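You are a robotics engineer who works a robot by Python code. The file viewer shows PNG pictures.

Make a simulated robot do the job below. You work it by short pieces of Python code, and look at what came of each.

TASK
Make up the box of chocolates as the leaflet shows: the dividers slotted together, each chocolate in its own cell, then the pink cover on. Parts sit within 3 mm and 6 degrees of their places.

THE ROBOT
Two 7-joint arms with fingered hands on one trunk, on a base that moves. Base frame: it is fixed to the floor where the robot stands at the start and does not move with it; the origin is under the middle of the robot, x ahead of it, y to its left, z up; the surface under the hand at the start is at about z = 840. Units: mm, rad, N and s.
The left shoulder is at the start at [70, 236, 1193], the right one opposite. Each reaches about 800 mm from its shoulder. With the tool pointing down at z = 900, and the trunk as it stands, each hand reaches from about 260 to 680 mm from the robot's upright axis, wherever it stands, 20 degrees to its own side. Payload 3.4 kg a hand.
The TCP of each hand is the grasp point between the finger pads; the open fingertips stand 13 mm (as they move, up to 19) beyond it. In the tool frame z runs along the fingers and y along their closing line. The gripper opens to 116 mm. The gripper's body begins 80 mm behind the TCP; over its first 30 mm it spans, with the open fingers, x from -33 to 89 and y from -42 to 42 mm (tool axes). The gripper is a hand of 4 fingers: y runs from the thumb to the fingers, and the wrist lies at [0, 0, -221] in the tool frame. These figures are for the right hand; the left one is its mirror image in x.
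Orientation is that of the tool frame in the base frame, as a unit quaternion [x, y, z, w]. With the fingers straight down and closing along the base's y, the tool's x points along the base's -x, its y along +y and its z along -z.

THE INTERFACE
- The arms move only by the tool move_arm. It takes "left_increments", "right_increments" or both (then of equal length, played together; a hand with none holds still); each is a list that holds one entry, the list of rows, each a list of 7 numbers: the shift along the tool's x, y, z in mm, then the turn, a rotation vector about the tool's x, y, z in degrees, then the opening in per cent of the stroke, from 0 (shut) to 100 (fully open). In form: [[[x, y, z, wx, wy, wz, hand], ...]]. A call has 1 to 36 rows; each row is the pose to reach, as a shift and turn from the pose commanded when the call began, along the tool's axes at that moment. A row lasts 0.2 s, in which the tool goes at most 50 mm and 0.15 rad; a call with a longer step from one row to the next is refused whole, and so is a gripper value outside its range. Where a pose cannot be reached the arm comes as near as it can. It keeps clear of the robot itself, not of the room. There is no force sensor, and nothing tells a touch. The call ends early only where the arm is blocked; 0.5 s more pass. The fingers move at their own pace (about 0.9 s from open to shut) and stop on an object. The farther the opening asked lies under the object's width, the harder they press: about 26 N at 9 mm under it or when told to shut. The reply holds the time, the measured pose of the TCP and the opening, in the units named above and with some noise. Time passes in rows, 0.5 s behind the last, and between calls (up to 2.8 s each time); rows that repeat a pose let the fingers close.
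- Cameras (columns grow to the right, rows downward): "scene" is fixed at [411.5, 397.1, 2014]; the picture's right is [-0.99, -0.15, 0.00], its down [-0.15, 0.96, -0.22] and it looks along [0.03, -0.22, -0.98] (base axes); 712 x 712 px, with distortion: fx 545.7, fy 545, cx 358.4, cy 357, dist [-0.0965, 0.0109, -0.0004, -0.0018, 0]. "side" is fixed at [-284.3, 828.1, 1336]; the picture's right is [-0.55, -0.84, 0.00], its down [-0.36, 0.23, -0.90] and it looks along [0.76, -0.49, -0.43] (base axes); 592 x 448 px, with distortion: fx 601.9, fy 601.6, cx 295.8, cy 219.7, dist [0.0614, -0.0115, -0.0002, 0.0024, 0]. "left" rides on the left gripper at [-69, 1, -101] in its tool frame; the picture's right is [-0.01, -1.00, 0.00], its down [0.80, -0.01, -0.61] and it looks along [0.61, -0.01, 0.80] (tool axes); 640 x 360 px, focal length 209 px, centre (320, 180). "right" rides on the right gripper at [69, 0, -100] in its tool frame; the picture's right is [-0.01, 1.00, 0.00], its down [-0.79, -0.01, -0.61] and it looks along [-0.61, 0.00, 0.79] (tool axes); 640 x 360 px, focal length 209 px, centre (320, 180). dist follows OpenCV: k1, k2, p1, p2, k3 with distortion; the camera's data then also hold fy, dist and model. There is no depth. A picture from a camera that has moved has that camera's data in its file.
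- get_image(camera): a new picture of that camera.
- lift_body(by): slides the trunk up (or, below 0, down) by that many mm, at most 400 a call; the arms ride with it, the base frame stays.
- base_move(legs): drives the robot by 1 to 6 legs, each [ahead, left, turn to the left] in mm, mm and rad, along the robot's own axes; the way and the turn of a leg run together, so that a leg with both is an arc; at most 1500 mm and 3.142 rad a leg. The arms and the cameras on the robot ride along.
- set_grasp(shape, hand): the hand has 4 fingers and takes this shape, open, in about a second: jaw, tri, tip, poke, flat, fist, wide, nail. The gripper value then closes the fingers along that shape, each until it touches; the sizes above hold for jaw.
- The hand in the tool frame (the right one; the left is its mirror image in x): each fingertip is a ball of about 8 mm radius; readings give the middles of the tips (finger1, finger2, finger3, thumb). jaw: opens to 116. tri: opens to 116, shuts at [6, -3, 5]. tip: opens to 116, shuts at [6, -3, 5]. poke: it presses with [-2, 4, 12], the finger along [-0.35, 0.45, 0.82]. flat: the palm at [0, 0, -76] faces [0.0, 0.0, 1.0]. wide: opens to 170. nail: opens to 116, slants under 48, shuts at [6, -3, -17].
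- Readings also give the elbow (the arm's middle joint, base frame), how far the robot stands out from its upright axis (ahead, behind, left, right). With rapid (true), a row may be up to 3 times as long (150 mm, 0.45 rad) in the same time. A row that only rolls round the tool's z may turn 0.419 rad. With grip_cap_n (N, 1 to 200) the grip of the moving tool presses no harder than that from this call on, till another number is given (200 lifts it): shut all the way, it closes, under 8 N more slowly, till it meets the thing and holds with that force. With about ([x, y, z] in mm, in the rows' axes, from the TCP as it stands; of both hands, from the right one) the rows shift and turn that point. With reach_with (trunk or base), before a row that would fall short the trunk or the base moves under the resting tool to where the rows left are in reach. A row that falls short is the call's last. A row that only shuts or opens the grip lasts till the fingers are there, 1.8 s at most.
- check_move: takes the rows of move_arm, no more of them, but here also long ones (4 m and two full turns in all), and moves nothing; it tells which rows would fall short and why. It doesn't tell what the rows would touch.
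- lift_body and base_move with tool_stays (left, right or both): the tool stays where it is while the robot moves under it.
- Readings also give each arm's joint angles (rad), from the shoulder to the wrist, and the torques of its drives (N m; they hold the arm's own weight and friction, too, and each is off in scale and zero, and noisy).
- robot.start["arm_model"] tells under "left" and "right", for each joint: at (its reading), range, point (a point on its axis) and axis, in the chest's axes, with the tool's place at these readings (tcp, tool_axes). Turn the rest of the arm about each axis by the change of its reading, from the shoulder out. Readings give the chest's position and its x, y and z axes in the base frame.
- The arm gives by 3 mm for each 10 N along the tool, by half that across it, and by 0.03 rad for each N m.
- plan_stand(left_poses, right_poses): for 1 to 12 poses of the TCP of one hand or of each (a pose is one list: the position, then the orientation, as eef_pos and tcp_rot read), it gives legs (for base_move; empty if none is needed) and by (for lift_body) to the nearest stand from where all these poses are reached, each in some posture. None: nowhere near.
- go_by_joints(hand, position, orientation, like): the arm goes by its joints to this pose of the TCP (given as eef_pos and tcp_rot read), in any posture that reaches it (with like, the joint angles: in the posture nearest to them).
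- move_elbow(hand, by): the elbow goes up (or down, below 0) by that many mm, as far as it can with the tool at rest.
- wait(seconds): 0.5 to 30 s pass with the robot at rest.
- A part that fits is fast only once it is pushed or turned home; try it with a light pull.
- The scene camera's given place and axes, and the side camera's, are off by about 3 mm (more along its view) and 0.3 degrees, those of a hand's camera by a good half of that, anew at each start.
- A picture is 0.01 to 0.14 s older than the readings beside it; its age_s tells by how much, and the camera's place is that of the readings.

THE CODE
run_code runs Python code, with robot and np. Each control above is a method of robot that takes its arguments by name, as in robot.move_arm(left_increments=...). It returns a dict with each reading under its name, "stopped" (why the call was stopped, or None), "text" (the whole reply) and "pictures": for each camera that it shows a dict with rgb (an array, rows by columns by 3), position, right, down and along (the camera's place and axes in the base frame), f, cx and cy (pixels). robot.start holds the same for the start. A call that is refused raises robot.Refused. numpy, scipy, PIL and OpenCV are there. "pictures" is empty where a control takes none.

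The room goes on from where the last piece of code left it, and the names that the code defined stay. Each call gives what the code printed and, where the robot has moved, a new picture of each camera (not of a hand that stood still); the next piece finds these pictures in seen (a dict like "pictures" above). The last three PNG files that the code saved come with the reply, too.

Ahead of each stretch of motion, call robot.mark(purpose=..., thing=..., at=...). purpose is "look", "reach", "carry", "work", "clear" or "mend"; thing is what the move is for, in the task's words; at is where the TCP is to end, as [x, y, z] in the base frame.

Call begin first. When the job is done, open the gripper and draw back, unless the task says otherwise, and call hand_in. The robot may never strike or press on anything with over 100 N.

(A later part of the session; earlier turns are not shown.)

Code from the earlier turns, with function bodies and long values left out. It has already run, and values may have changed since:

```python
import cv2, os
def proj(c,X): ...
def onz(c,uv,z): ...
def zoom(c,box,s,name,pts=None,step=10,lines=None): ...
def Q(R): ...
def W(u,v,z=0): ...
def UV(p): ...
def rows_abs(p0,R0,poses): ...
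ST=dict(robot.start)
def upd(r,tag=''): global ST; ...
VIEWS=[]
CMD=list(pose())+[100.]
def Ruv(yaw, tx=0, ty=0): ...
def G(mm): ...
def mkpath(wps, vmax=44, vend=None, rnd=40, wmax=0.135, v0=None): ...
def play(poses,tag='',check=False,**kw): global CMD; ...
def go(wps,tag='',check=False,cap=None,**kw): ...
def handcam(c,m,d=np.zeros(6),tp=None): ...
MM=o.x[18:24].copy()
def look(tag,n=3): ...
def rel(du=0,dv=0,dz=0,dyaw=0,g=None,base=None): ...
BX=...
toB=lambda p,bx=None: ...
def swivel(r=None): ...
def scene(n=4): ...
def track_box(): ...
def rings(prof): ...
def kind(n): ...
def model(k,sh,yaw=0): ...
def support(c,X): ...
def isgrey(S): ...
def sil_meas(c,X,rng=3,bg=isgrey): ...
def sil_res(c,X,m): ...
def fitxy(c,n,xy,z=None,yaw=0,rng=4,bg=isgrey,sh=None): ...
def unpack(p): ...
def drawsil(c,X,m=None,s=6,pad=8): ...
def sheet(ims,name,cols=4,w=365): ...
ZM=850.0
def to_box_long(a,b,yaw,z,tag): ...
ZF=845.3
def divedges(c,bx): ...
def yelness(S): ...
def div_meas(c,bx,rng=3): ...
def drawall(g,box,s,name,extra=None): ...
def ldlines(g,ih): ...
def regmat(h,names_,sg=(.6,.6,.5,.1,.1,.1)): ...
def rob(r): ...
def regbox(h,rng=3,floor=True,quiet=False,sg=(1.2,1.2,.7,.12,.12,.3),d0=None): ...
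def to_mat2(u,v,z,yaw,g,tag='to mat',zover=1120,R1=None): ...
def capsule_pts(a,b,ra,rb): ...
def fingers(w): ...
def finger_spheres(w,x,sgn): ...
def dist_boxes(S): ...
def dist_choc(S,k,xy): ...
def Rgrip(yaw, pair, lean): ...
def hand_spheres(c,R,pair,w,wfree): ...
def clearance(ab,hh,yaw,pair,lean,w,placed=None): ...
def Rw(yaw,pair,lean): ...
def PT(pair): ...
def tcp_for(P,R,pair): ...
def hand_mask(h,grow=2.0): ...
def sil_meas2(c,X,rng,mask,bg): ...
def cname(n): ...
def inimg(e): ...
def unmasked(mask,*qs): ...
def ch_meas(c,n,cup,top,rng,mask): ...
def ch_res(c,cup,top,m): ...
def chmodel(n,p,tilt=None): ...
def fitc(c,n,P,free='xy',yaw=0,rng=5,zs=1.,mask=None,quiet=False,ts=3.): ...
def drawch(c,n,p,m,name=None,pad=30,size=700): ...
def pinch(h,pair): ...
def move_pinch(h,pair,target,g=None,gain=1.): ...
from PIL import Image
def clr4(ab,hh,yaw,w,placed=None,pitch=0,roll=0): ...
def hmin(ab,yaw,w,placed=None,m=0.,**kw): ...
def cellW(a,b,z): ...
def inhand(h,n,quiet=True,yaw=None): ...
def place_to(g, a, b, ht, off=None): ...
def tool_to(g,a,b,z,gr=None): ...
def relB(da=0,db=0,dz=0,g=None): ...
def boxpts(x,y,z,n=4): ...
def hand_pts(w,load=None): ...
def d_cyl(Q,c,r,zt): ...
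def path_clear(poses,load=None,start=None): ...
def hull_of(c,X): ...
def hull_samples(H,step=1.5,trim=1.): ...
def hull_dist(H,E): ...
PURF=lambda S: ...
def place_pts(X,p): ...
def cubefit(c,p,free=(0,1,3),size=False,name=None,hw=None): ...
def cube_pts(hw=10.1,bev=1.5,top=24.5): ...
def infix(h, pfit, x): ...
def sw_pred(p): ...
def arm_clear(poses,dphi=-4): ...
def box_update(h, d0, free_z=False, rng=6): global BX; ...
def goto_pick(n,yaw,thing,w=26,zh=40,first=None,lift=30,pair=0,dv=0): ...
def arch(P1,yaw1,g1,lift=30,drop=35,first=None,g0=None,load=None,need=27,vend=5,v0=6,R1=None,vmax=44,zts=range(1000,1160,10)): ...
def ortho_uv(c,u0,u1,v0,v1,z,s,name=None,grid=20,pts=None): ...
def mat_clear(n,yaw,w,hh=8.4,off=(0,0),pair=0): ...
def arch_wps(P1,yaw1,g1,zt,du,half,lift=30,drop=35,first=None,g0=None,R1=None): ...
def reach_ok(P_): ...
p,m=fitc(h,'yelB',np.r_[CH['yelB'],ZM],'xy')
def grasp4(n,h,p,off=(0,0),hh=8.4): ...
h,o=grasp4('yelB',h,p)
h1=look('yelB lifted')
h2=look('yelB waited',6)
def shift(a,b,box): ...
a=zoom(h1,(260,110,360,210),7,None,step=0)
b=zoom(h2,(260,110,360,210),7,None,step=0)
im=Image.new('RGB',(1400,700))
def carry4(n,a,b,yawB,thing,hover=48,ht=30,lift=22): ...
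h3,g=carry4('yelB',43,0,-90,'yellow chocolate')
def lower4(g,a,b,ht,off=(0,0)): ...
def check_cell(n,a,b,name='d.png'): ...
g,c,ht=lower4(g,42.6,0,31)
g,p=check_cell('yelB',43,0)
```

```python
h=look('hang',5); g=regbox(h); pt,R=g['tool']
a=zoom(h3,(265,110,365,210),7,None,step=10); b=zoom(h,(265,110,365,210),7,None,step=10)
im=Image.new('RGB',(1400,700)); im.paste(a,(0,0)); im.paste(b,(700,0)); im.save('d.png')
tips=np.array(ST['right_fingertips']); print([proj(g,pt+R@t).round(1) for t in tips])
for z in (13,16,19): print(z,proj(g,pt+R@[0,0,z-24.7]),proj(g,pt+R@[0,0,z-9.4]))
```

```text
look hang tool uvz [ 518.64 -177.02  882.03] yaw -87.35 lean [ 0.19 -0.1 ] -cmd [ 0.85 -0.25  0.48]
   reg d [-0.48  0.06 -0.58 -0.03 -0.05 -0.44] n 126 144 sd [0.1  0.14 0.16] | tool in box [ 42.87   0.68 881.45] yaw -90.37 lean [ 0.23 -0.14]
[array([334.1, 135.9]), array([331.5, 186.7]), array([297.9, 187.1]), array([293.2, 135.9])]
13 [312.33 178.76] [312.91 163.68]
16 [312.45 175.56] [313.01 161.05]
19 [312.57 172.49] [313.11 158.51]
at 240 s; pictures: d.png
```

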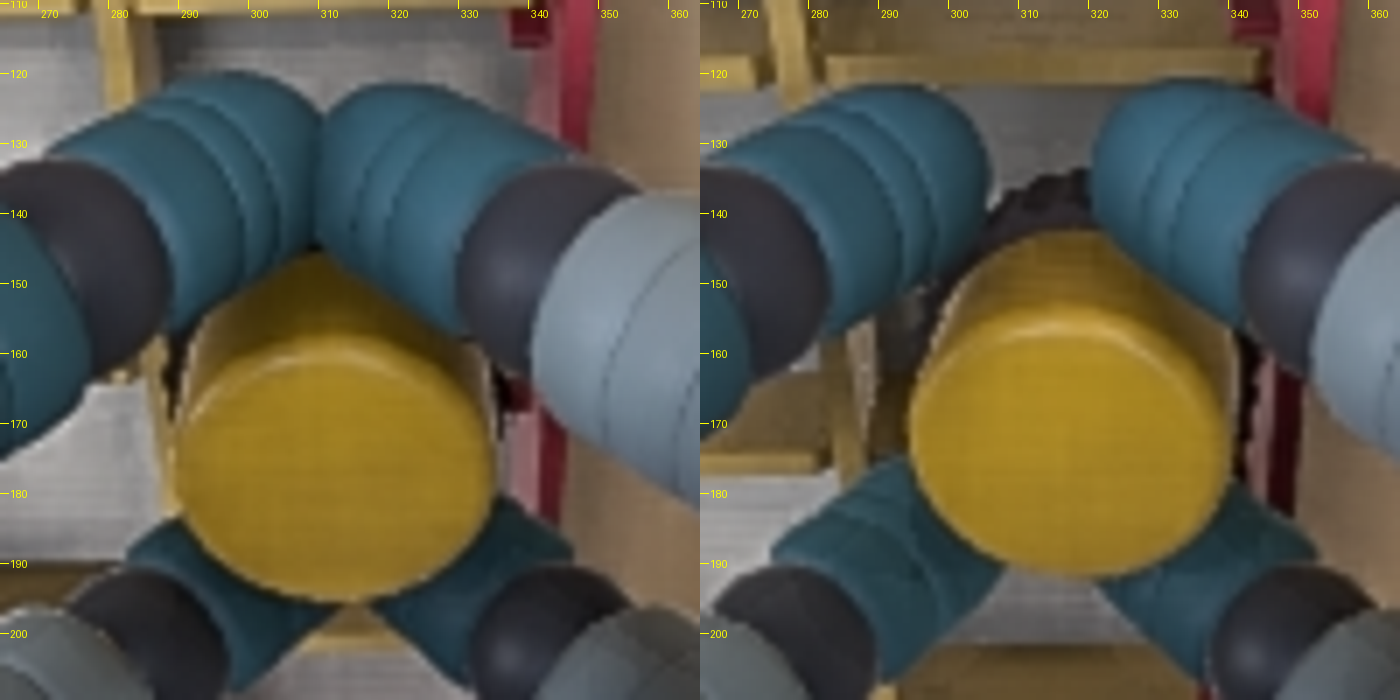

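```python
play([relB(-2.5,-.4,-1),relB(-4.8,-.7,-3.5),relB(-4.8,-.7,-5.5)],'recentre')
h=look('hang2',3); g=regbox(h); pt,R=g['tool']; print(ST['right_fingertips'])
zoom(h,(255,100,375,220),6,'d0.png',step=10)
```

```text
[recentre] rows 3  meas-cmd uvz [ 1.02 -1.03  0.06] rot(deg,uvz) [-0.   -0.16 -0.08] open 5.8 stopped None
   look hang2 tool uvz [ 513.6  -178.99  875.67] yaw -87.46 lean [ 0.11 -0.01] -cmd [ 0.57 -1.31 -0.37]
   reg d [-0.29  0.65 -0.16 -0.11 -0.09 -0.31] n 123 157 sd [0.09 0.14 0.15] | tool in box [ 37.95  -0.48 875.51] yaw -90.36 lean [ 0.19 -0.13]
[[19.1, 11.4, 5.2], [-18.4, 10.9, 4.9], [-19.3, -10.7, 4.4], [18.0, -10.8, 5.2]]
at 242 s; pictures: scene, right, side, d0.png
```

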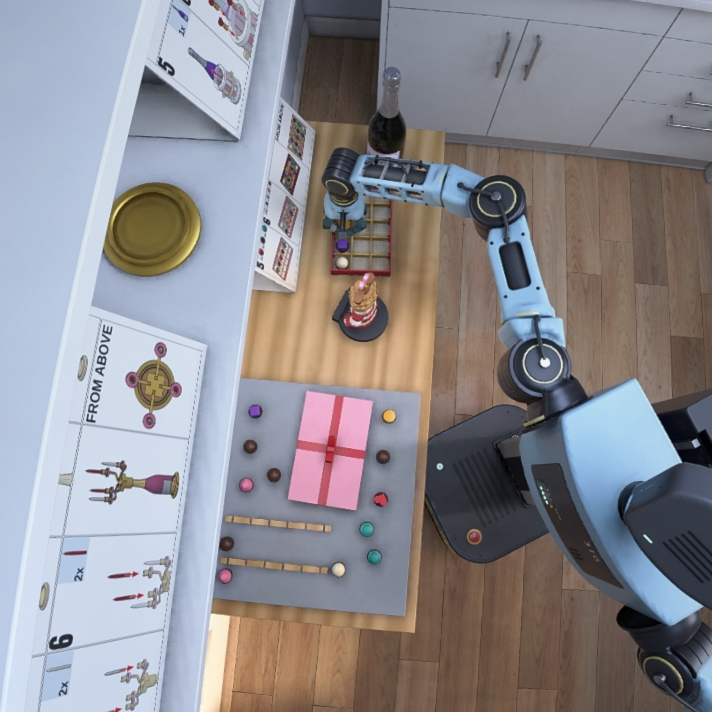

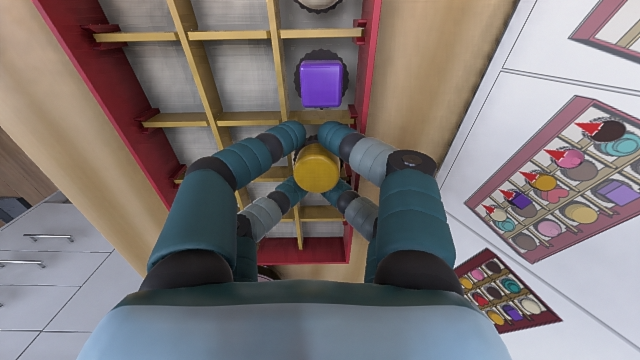

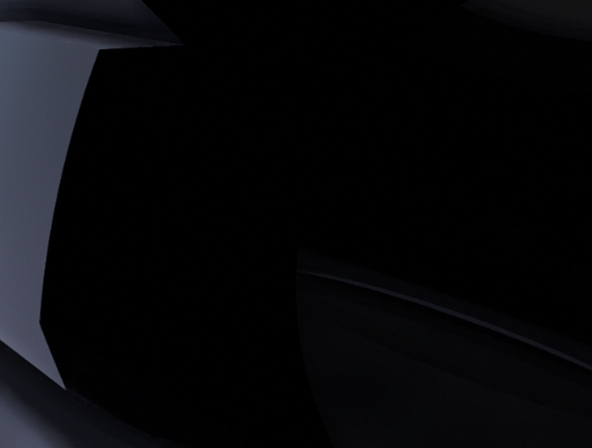

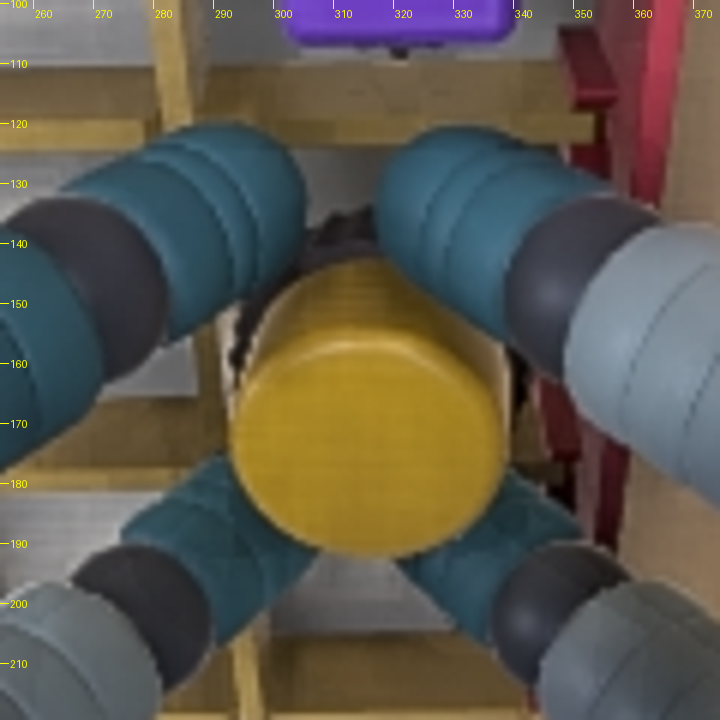

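```python
play([relB(0,0,0,G(9.5)),relB(-1.0,0,0,G(12.7))],'ease more')
h=look('hang3',3); g=regbox(h); pt,R=g['tool']; print(ST['time'],ST['right_fingertips'])
zoom(h,(255,100,375,220),6,'d0.png',step=10)
```

```text
[ease more] rows 2  meas-cmd uvz [ 0.07 -1.77 -0.04] rot(deg,uvz) [-0.   -0.16 -0.08] open 13.1 stopped None
   look hang3 tool uvz [ 512.57 -179.36  875.91] yaw -87.40 lean [ 0.16 -0.01] -cmd [ 0.54 -1.63 -0.13]
   reg d [-0.46  0.47 -0.09 -0.08 -0.07 -0.4 ] n 123 164 sd [0.1  0.15 0.14] | tool in box [ 36.74  -0.97 875.83] yaw -90.39 lean [ 0.22 -0.1 ]
242.5 [[19.1, 15.7, 4.0], [-19.4, 16.8, 4.4], [-19.1, -13.8, 5.1], [19.5, -13.3, 4.8]]
at 243 s; pictures: scene, right, side, d0.png
```

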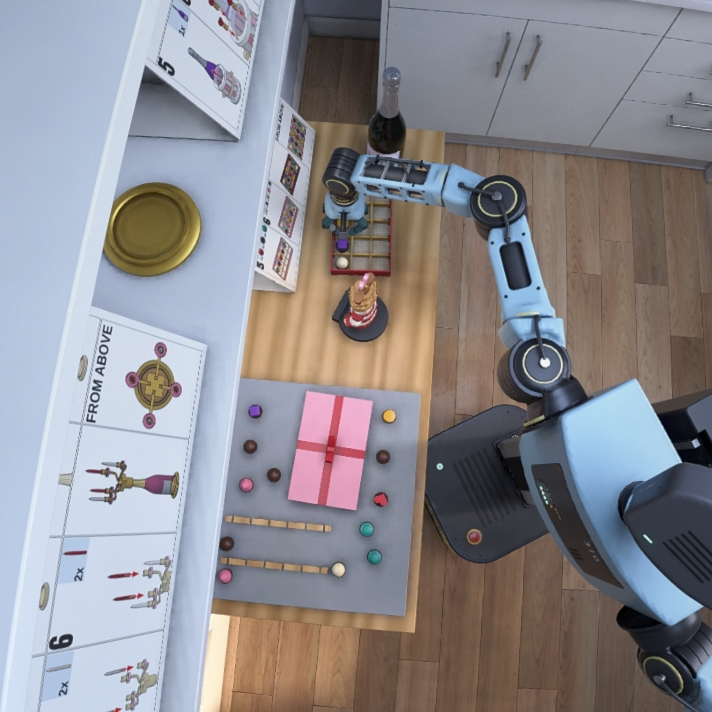

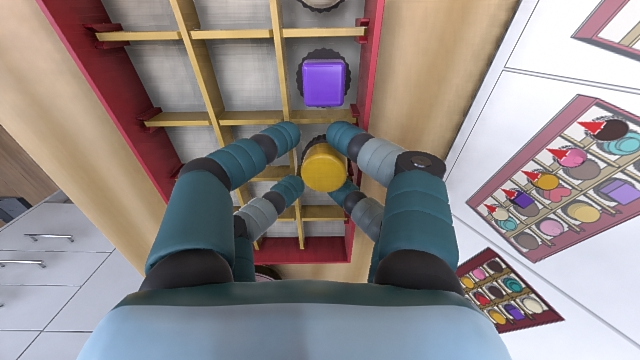

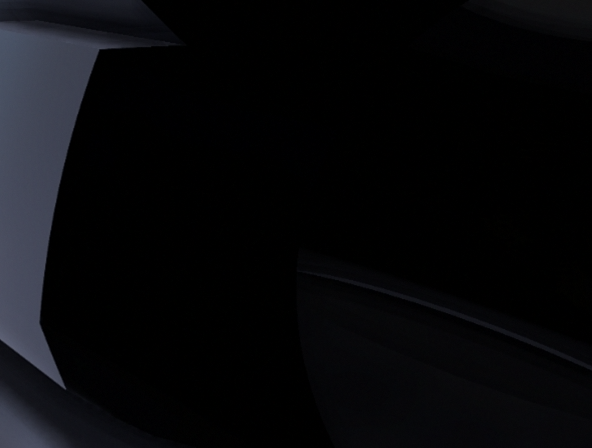

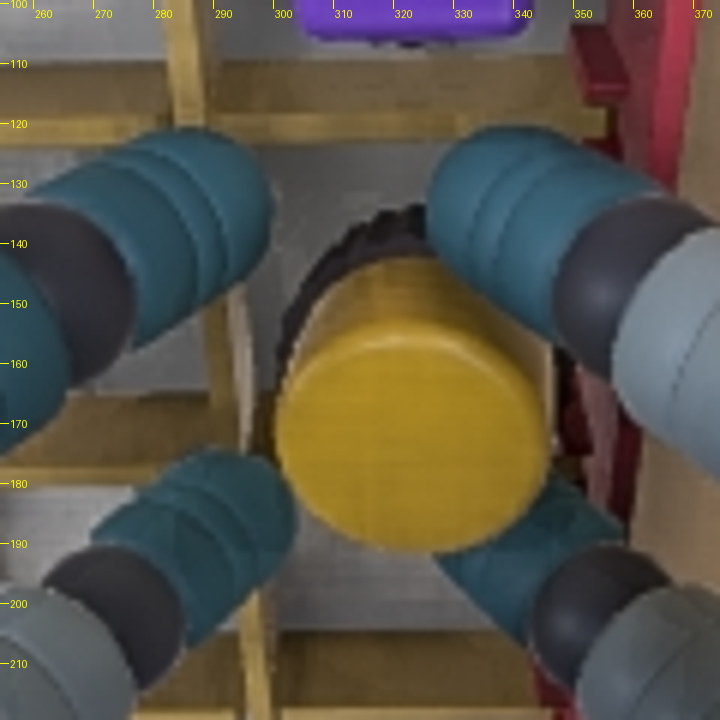

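```python
robot.mark(purpose='mend',thing='yellow chocolate',at=[float(x) for x in cellW(43,0,875.8)])
play([relB(2,.3,0,G(8.5)),relB(4,.7,0,G(4.3)),relB(5.8,1,0,0),relB(5.8,1,0,0),relB(5.8,1,0,0)],'squeeze down')
h=look('hang4',3); g=regbox(h); pt,R=g['tool']; print(ST['time'],ST['right_fingertips'])
zoom(h,(255,100,375,220),6,'d0.png',step=10)
```

```text
[squeeze down] rows 5  meas-cmd uvz [-0.92 -2.12 -0.94] rot(deg,uvz) [-0.   -0.16 -0.08] open 9.8 stopped None
   look hang4 tool uvz [ 517.27 -178.03  874.48] yaw -87.41 lean [ 0.08 -0.03] -cmd [-0.5  -1.57 -1.56]
   reg d [ 0.27 -0.   -0.24 -0.07 -0.1  -0.41] n 129 137 sd [0.09 0.14 0.15] | tool in box [ 42.21  -0.37 874.24] yaw -90.40 lean [ 0.17 -0.1 ]
243.6 [[19.1, 9.3, 3.3], [-19.0, 9.0, 2.9], [-19.3, -5.4, 2.2], [18.5, -9.8, 3.0]]
at 244 s; pictures: scene, right, side, d0.png
```

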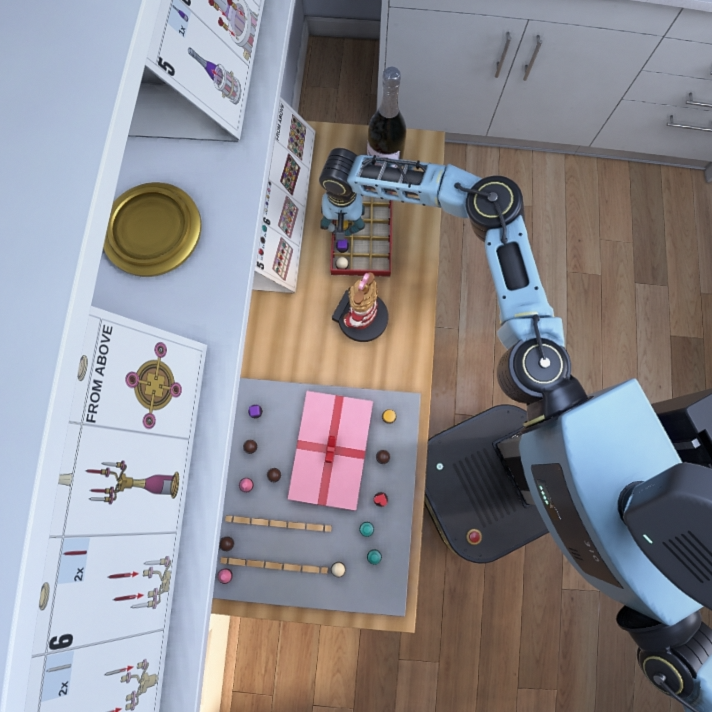

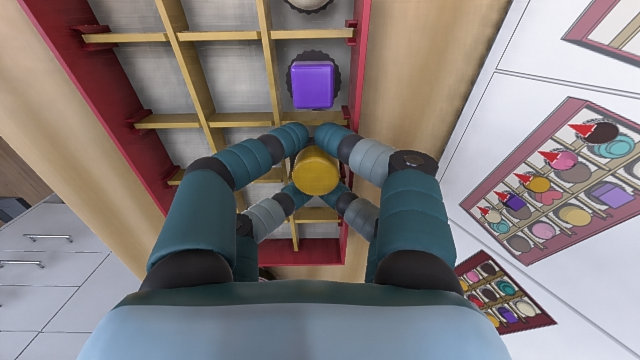

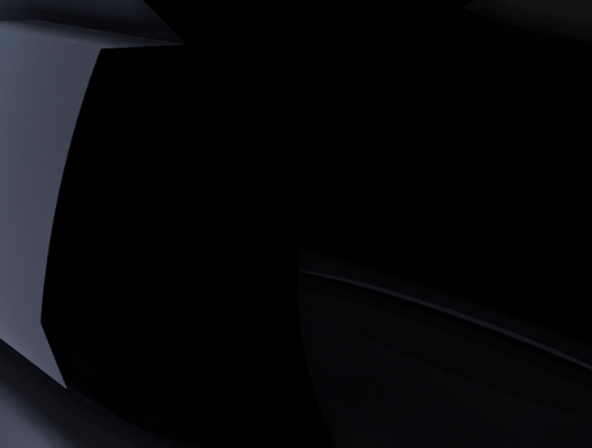

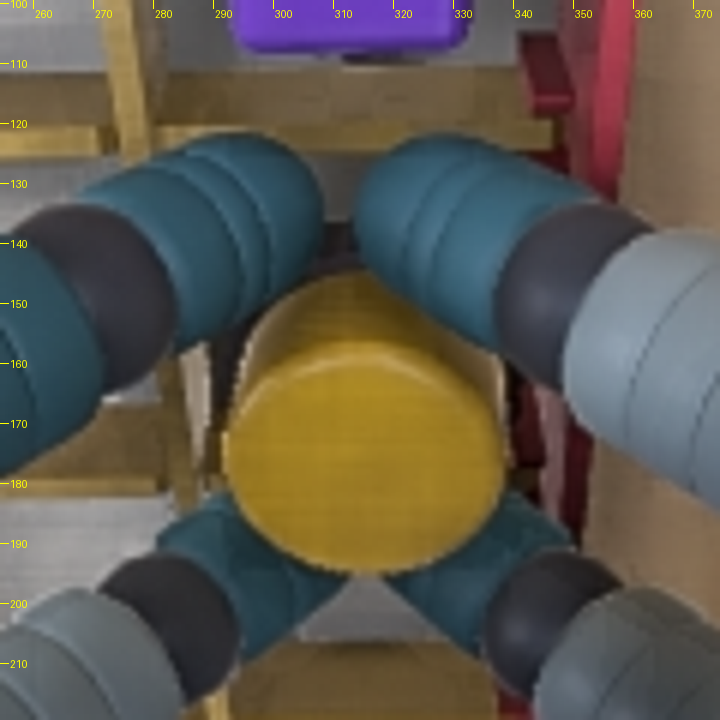

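```python
pt,R=g['tool']; err=pt-CMD[0]
SP=W(356,-180,0)
T=np.r_[SP[:2],843+10.5+3.0]
robot.mark(purpose='mend',thing='yellow chocolate',at=[float(x) for x in T])
wps=[(CMD[0]+[0,0,42],CMD[1],0),(T+[0,0,60],CMD[1],0),(T+[0,0,6],CMD[1],0)]
P_=mkpath(wps,rnd=22,v0=6,vend=4,vmax=36); print([UV(q[0]).round() for q in P_])
play(P_,'to table',check=True)
h=look('table',3); print(ST['time'],ST['right_fingertips'])
```

```text
[array([ 518., -176.,  882.]), array([ 518., -176.,  893.]), array([ 516., -177.,  908.]), array([ 502., -177.,  918.]), array([ 474., -177.,  918.]), array([ 439., -178.,  917.]), array([ 409., -179.,  917.]), array([ 382., -179.,  917.]), array([ 363., -180.,  913.]), array([ 356., -180.,  900.]), array([ 356., -180.,  885.]), array([ 356., -180.,  874.]), array([ 356., -180.,  866.]), array([ 356., -180.,  862.])]
[to table] rows 14  meas-cmd uvz [ 0.57 -1.71 -0.2 ] rot(deg,uvz) [-0.   -0.32 -0.01] open 8.5 stopped None
   look table tool uvz [ 356.6  -181.71  862.49] yaw -87.37 lean [ 0.19 -0.07] -cmd [ 0.6  -1.71 -0.01]
247.6 [[18.8, 8.2, 2.2], [-19.0, 9.0, 2.9], [-19.3, -5.4, 2.2], [18.7, -8.5, 3.1]]
at 248 s; pictures: scene, right, side
```

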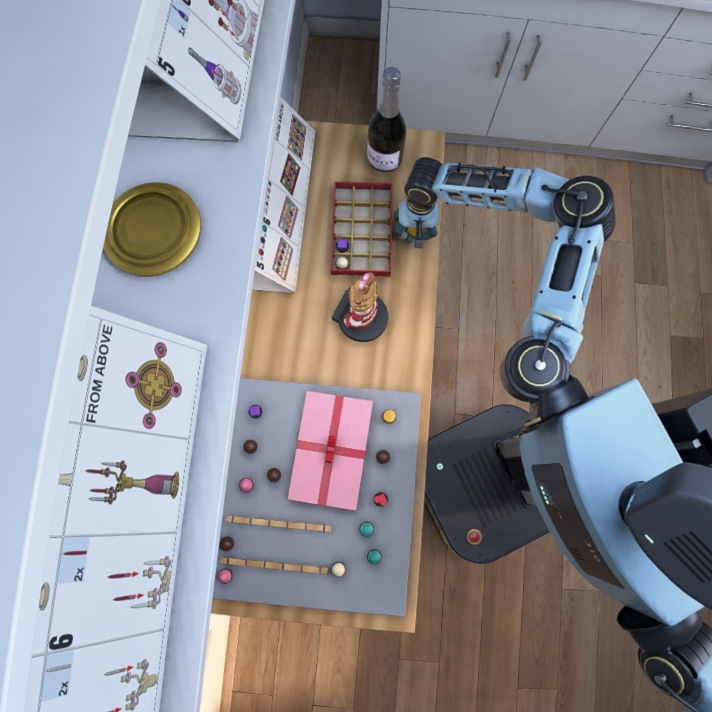

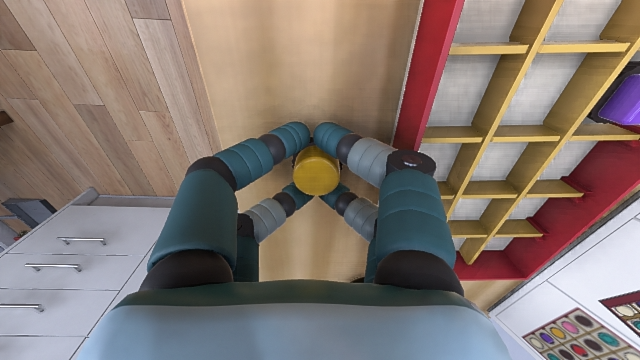

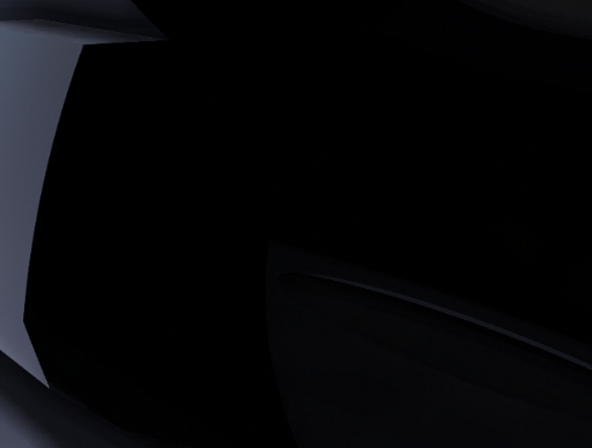

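```python
play([rel(dz=-4),rel(dz=-6.6),rel(dz=-6.8),rel(dz=-6.8,g=G(5)),rel(dz=-6.8,g=G(11)),rel(dz=-6,g=G(19)),rel(dz=-4,g=G(29))],'stand')
h=look('stood',3); print(ST['time'],ST['right_fingertips'])
q=pinch(h,0)
p,m=fitc(h,'yelB',np.r_[q[:2],843],'xy',rng=7); drawch(h,'yelB',p,m,'d.png',pad=40); print(UV(q))
```

```text
[stand] rows 7  meas-cmd uvz [ 0.97 -1.83 -0.3 ] rot(deg,uvz) [-0.   -0.32 -0.01] open 31.7 stopped None
   look stood tool uvz [ 356.33 -181.98  857.76] yaw -87.39 lean [ 0.2  -0.04] -cmd [ 0.33 -1.98 -0.74]
249.9 [[19.8, 26.6, 4.2], [-19.3, 26.1, 5.4], [-18.4, -22.6, 5.4], [19.2, -23.2, 5.3]]
   fitc: too few edges [0, 4]
Traceback (most recent call last):
  File "code118", line 5, in <module>
    p,m=fitc(h,'yelB',np.r_[q[:2],843],'xy',rng=7); drawch(h,'yelB',p,m,'d.png',pad=40); print(UV(q))
                                                    ~~~~~~^^^^^^^^^^^^^^^^^^^^^^^^^^^^^
  File "code68", line 41, in drawch
    cup,top=chmodel(n,p,p[4:6]); L=[]
                        ~^^^^^
TypeError: 'NoneType' object is not subscriptable
at 250 s; pictures: scene, right, side
```

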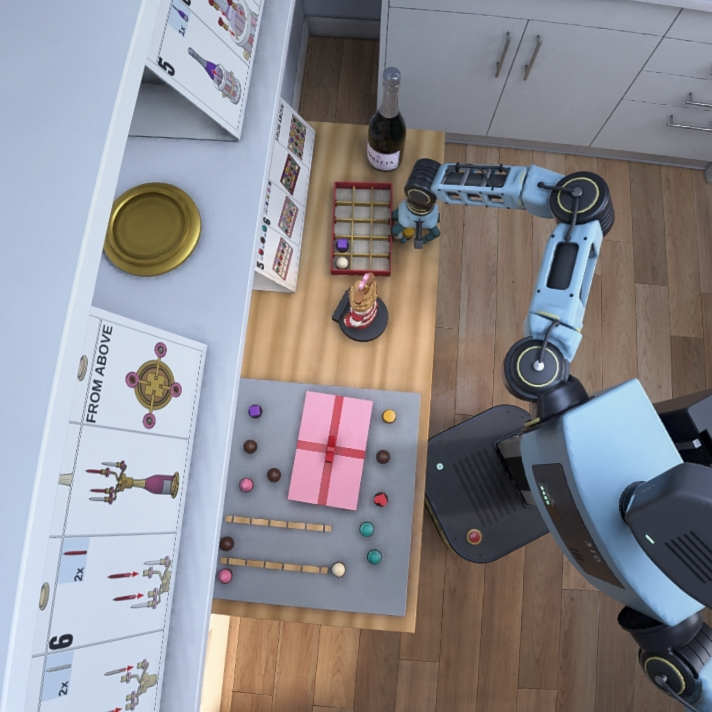

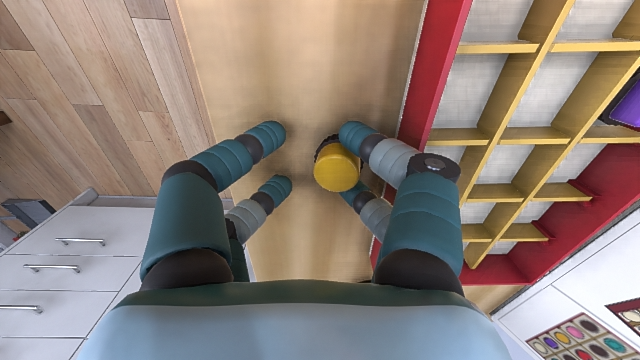

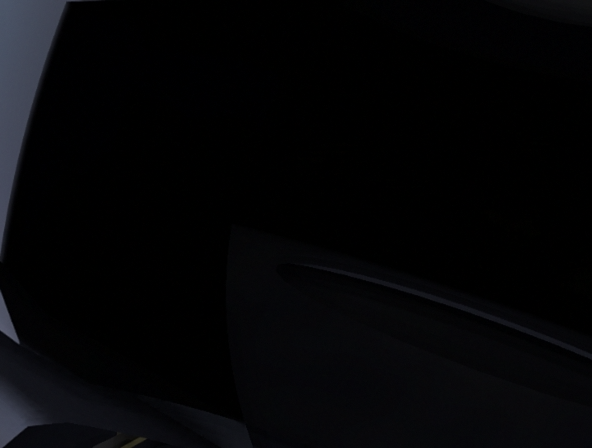

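```python
zoom(h,(255,100,385,220),6,'d0.png',step=10)
play([relB(-7,0,1.5),relB(-14,0,.5),relB(-14,0,-3),relB(-13,0,-5.5),relB(-9,0,-5.5),relB(-4,0,-5.5),relB(-3,0,-3)],'strip')
h=look('stripped',3); print(ST['time'],ST['right_fingertips'])
zoom(h,(255,100,385,220),6,'d1.png',step=10)
```

```text
[strip] rows 7  meas-cmd uvz [ 0.05 -1.86 -0.9 ] rot(deg,uvz) [-0.   -0.32 -0.01] open 28.8 stopped None
   look stripped tool uvz [ 352.8  -182.34  854.49] yaw -87.37 lean [ 0.22 -0.03] -cmd [-0.2  -2.21 -1.01]
252.5 [[19.5, 22.7, 4.9], [-20.2, 23.8, 4.7], [-18.9, -22.9, 3.9], [18.0, -22.1, 4.8]]
at 253 s; pictures: scene, right, side, d0.png, d1.png
```

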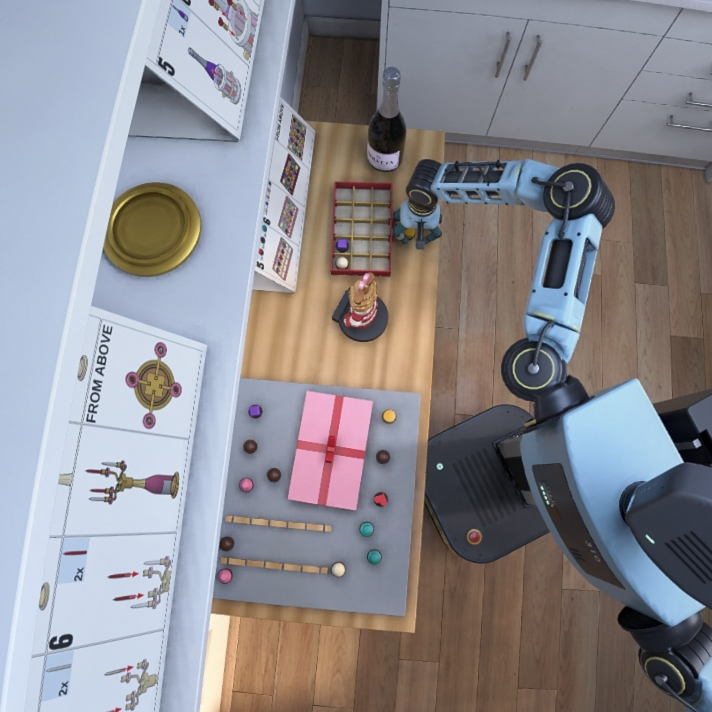

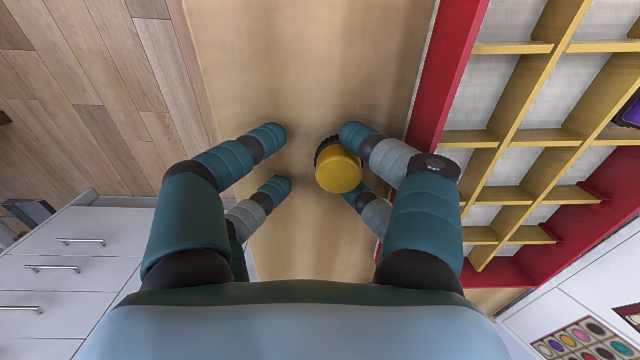

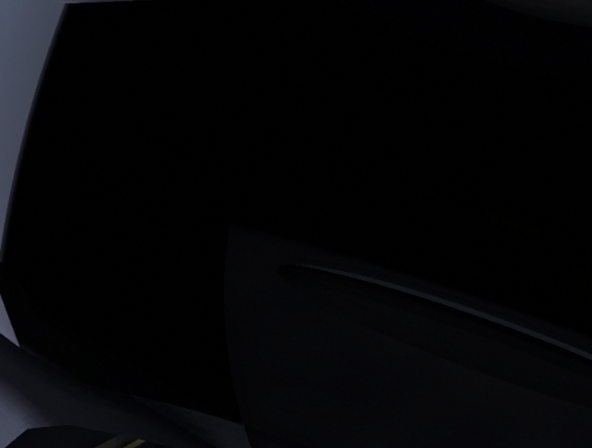

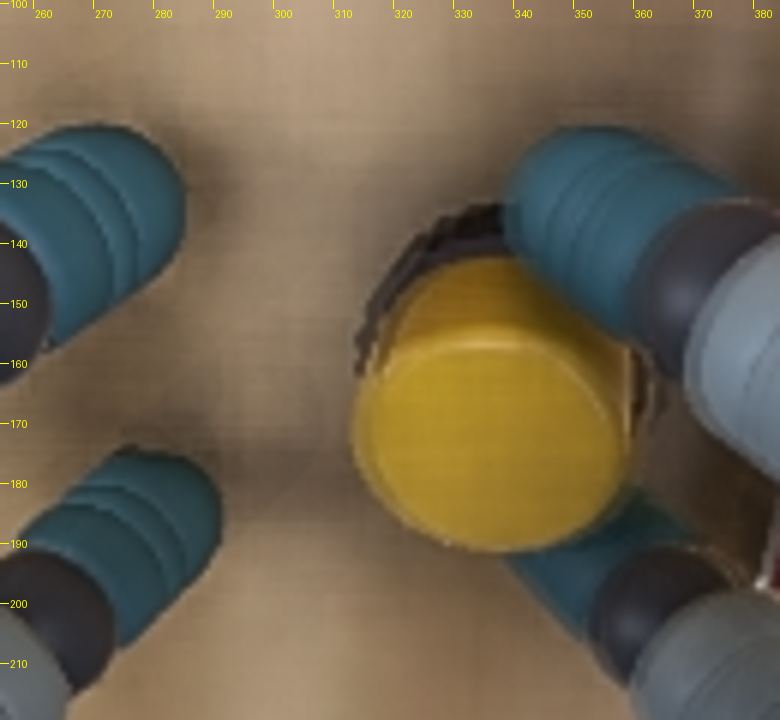

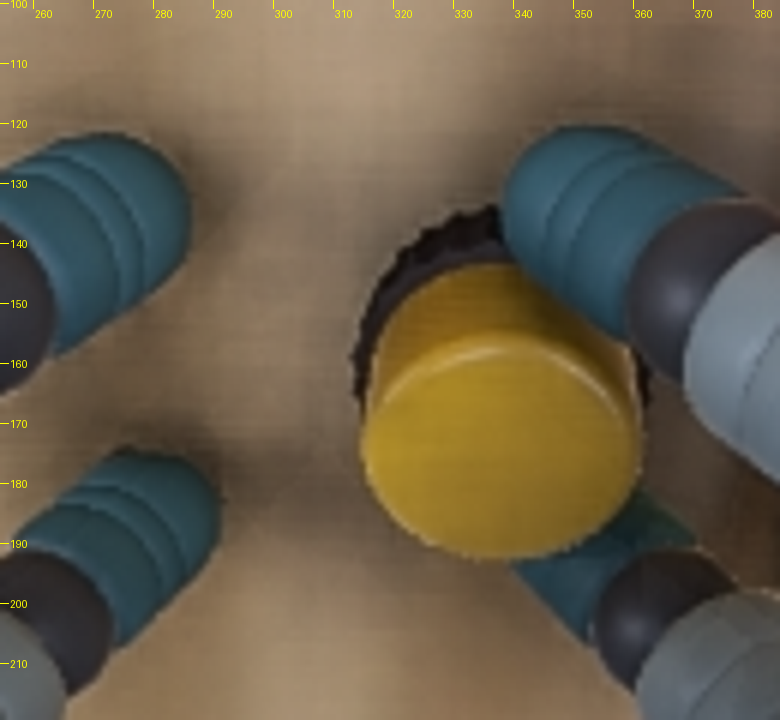

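```python
tq0=np.array(ST['right_joint torques'])
play([relB(-6,0,2),relB(-12,0,1),relB(-12,0,-2.5),relB(-9.5,0,-4.5),relB(-7,0,-6),relB(-4,0,-7.5),relB(-1,0,-7.5)],'strip')
h=look('stripped2',3); print(ST['time'],ST['right_fingertips'],np.array(ST['right_joint torques'])-tq0)
zoom(h,(255,100,385,220),6,'d1.png',step=10)
```

```text
[strip] rows 7  meas-cmd uvz [-3.01 -0.86  5.8 ] rot(deg,uvz) [0.   0.32 0.08] open 28.7 stopped None
   look stripped2 tool uvz [ 349.26 -180.49  853.35] yaw -87.26 lean [-0.33  0.02] -cmd [-2.75 -0.31  5.35]
254.5 [[18.9, 15.6, 3.2], [-18.2, 15.6, 2.3], [-19.0, -17.7, 3.2], [18.8, -23.0, 3.8]] [ 1.93 -3.74 -0.87  1.11  0.43  1.32  0.05]
at 255 s; pictures: scene, right, side, d1.png
```

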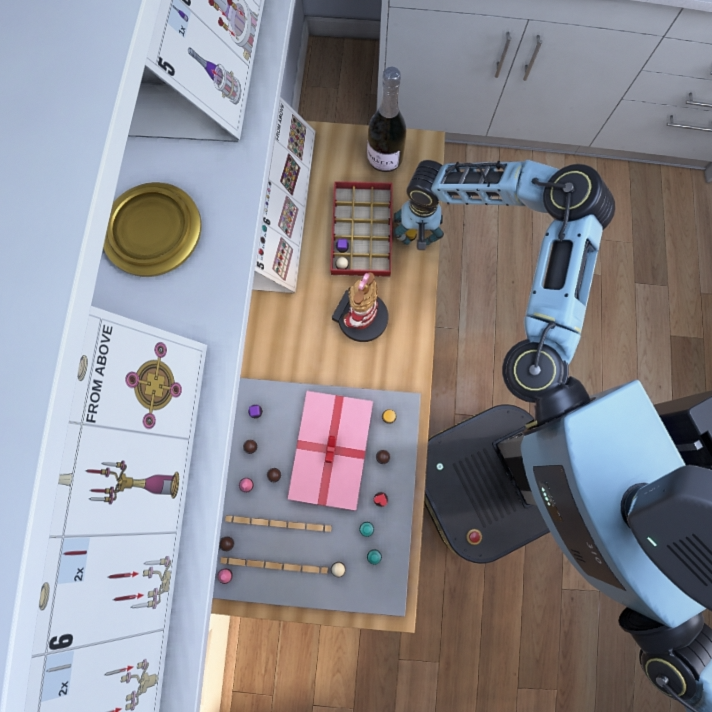

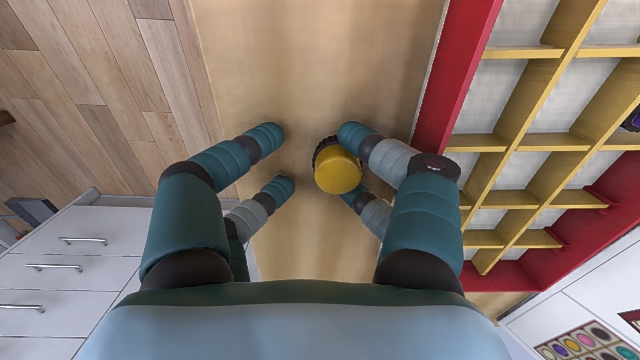

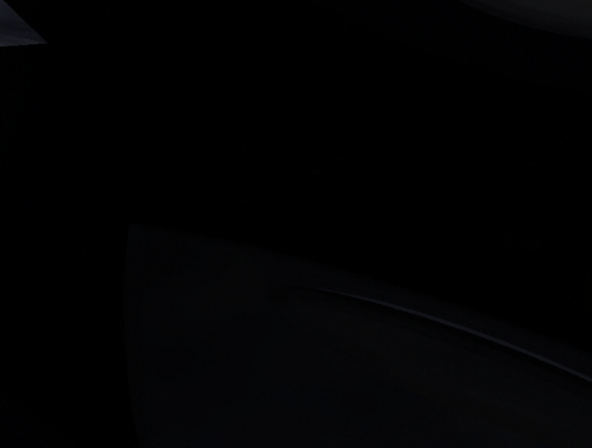

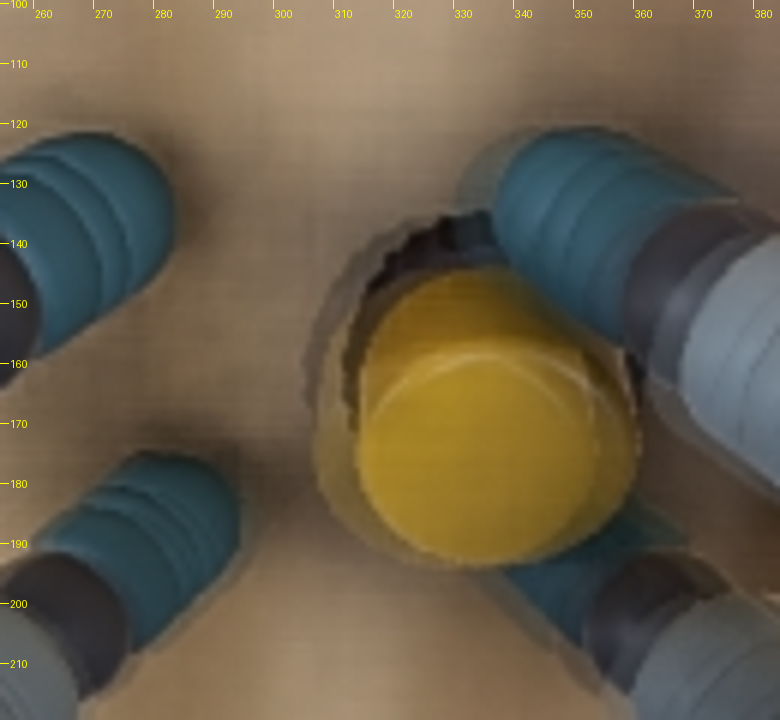

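```python
yaw=-90
Tr=W(482-2.5-14.4-8.2,486.5,ZM+13+14)
robot.mark(purpose='mend',thing='yellow chocolate',at=[float(x) for x in Tr-[0,0,13]])
first=(CMD[0]+W(-3,0,14),CMD[1],CMD[2])
P_=arch(Tr,yaw,G(14),first=first,lift=35,drop=35,g0=G(22))
play(P_,'to rail',check=True); print(ST['right_fingertips'],'swivel',swivel())
h=look('rail',3)
zoom(h,(245,90,395,230),5,'d1.png',step=10)
b0=BX.copy(); s=track_box()
```

```text
arch L 969 rows 30 zt 1130 du 15 half 100 {'stack': 29, 'bottle': 109, 'shelf': 84, 'leaf': 207} arm 108
Traceback (most recent call last):
  File "code121", line 7, in <module>
    play(P_,'to rail',check=True); print(ST['right_fingertips'],'swivel',swivel())
    ~~~~^^^^^^^^^^^^^^^^^^^^^^^^^
  File "code14", line 33, in play
    if 'every row is in reach' not in r['text']: raise RuntimeError(r['text'])
                                                 ^^^^^^^^^^^^^^^^^^^^^^^^^^^^^
RuntimeError: right hand would fall short: row 7, 8, 9, 10, 11, 12, 13, 14, 15, 16, 17, 18, 19, 20, 21, 22, 23, 24, 25, 26, 27, 28, 29, 30 (row 7: joint 2, 5 at its end (1 is at the shoulder); short by 37.0 mm and 0.0 rad; another posture of the arm reaches the last pose; with reach_with the robot looks for a place from which the rows are in reach)
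right fingertips at the last pose, as now bent (base frame): [[446.0, 533.0, 873.0], [449.0, 495.0, 873.0], [406.0, 492.0, 873.0], [400.0, 529.0, 873.0]]
at 255 s; pictures: scene, side
```

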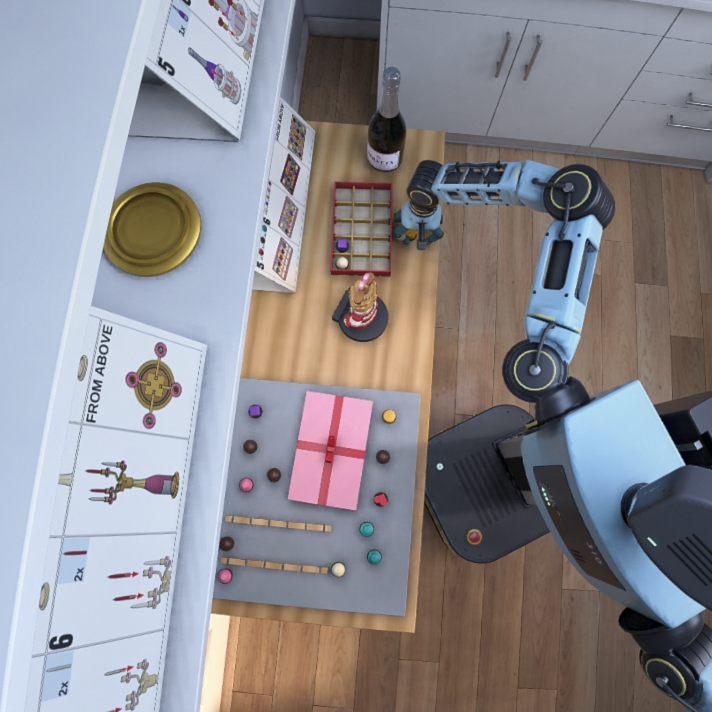

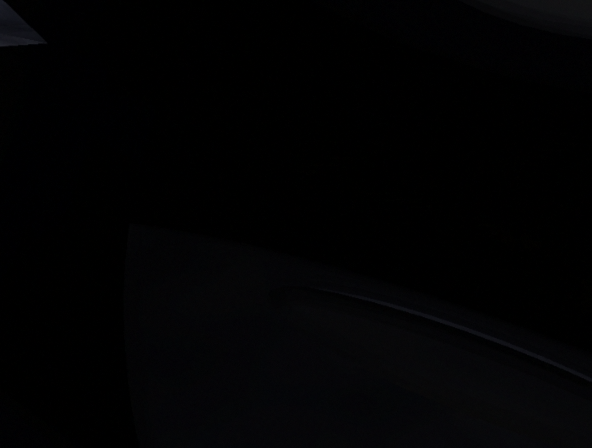

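```python
print(ST['right_joint angles'],swivel(),UV(ST['right_elbow']))
def chk(P_):
    r=robot.check_move(right_increments=[rows_abs(CMD[0],CMD[1],P_[:36])]); return r['text'].split('\n')[0]
R9=Ruv(-90)
for mid in ((420,-170,980),(450,-170,980),(470,-150,1020)):
    wps=[first,(first[0]+[0,0,45],CMD[1],G(22)),(W(*mid),R9,G(14)),(W(495,-80,1125),R9,G(14)),(W(495,135,1125),R9,G(14)),(Tr+[0,0,35],R9,G(14)),(Tr,R9,G(14))]
    P_=mkpath(wps,rnd=70,v0=6,vend=5); print(mid,len(P_),path_clear(P_),arm_clear(P_),chk(P_))
```

```text
[1.216, 2.409, -1.969, 1.674, 1.819, -0.934, -0.394] 36.12325557113655 [ 128.3   -71.07 1250.1 ]
(420, -170, 980) 31 {'stack': 22, 'bottle': 102, 'shelf': 10, 'leaf': 207} 109.94219464547079 every row is in reach
(450, -170, 980) 31 {'stack': 23, 'bottle': 99, 'shelf': 10, 'leaf': 188} 110.05239427630661 every row is in reach
(470, -150, 1020) 31 {'stack': 23, 'bottle': 105, 'shelf': 10, 'leaf': 191} 110.0083037787979 every row is in reach
at 255 s; pictures: scene, side
```

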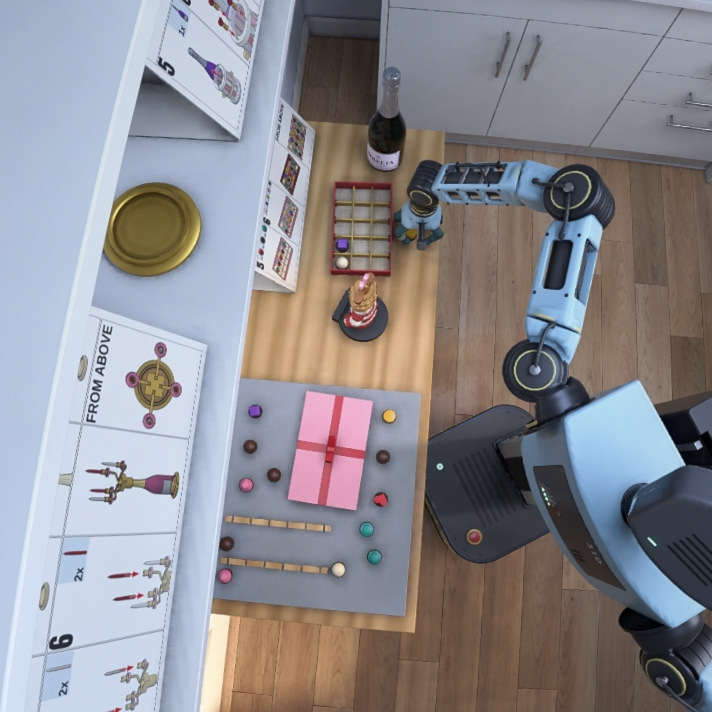

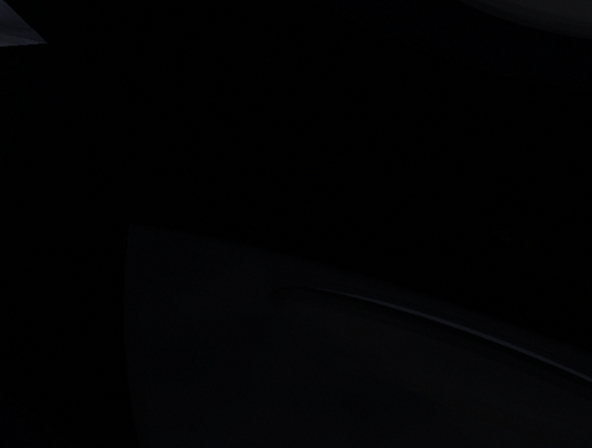

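```python
wps=[first,(first[0]+[0,0,45],CMD[1],G(22)),(W(425,-168,985),R9,G(14)),(W(480,-85,1132),R9,G(14)),(W(480,140,1132),R9,G(14)),(Tr+[0,0,40],R9,G(14)),(Tr,R9,G(14))]
P_=mkpath(wps,rnd=70,v0=6,vend=5); print(len(P_),path_clear(P_),arm_clear(P_))
play(P_,'to rail',check=True); print(ST['right_fingertips'],'swivel',swivel())
h=look('rail',3)
zoom(h,(245,90,395,230),5,'d1.png',step=10)
b0=BX.copy(); s=track_box()
```

```text
31 {'stack': 30, 'bottle': 103, 'shelf': 25, 'leaf': 207} 111.92046270948211
[to rail] rows 31  meas-cmd uvz [ 0.93 -0.34  0.2 ] rot(deg,uvz) [-0.   -0.16 -0.1 ] open 14.8 stopped None
[[19.1, 14.7, 5.6], [-19.2, 16.1, 5.0], [-19.2, -14.4, 4.8], [19.5, -15.4, 4.1]] swivel -23.13075541531132
   look rail tool uvz [456.91 485.66 876.9 ] yaw -90.08 lean [ 0.07 -0.  ] -cmd [ 0.01 -0.84 -0.1 ]
   box by scene [ 475.38 -179.56    2.59] was [ 475.36 -179.57    2.58] n 295
at 263 s; pictures: scene, right, side, d1.png
```

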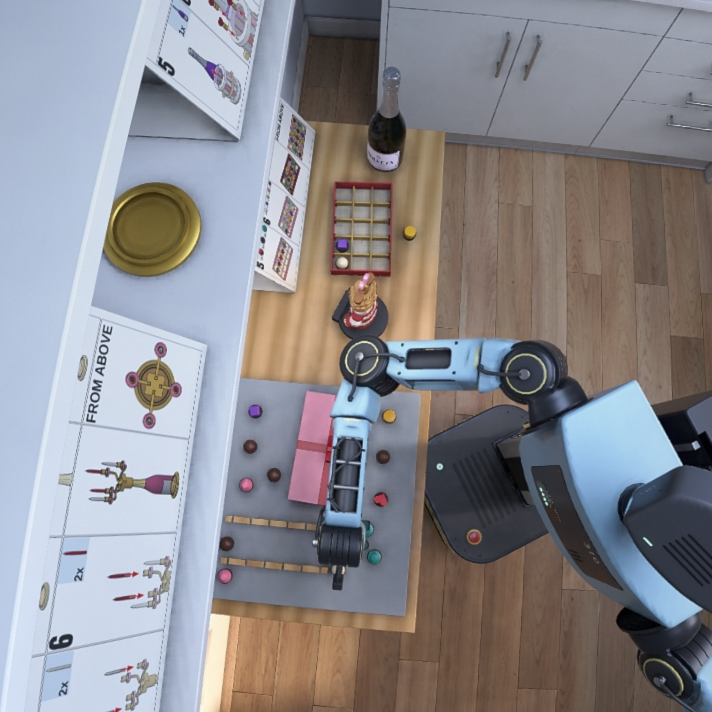

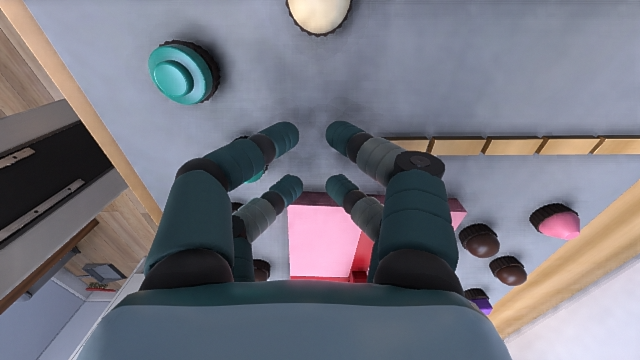

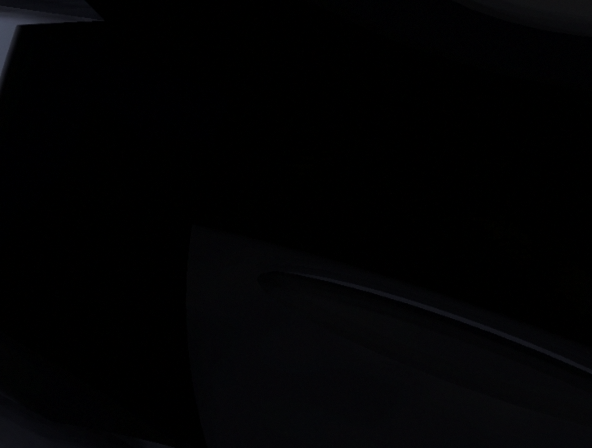

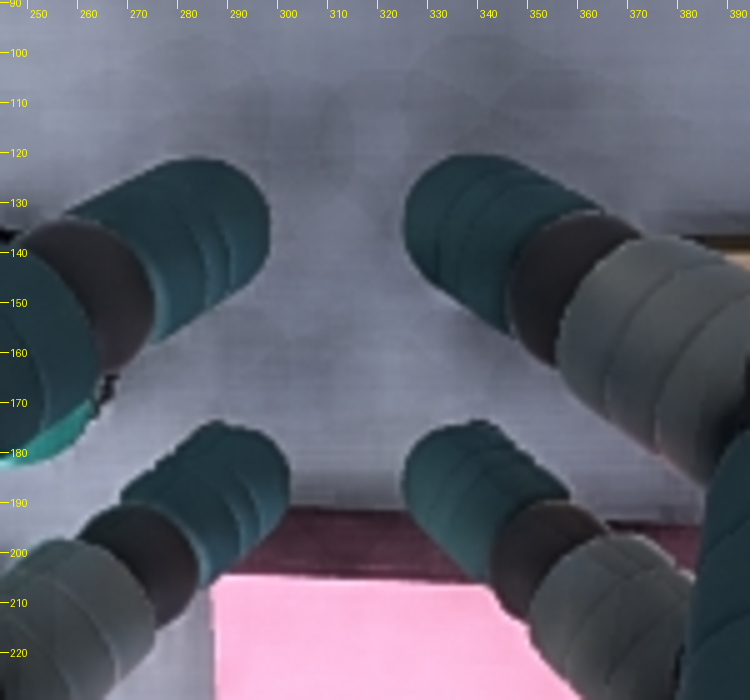

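```python
s=scene(8)
ortho_uv(s,320,420,-230,-120,843+15,7,'d.png',grid=10)
v=[v for v in VIEWS if v['tag']=='over purA'][0]; hv=handcam(v,MM)
for px in ((420,231),(520,208),(638,180),(260,268)): print(px,UV(onz(hv,px,843)))
for px in ((335,190),(500,166),(638,104)): print('mat',px,UV(onz(hv,px,850)))
```

```text
(420, 231) [846.45 277.73 843.  ]
(520, 208) [849.29 403.89 843.  ]
(638, 180) [850.37 525.04 843.  ]
(260, 268) [841.02  11.48 843.  ]
mat (335, 190) [719.55 193.55 850.  ]
mat (500, 166) [757.06 368.15 850.  ]
mat (638, 104) [730.48 474.1  850.  ]
at 263 s; pictures: d.png
```

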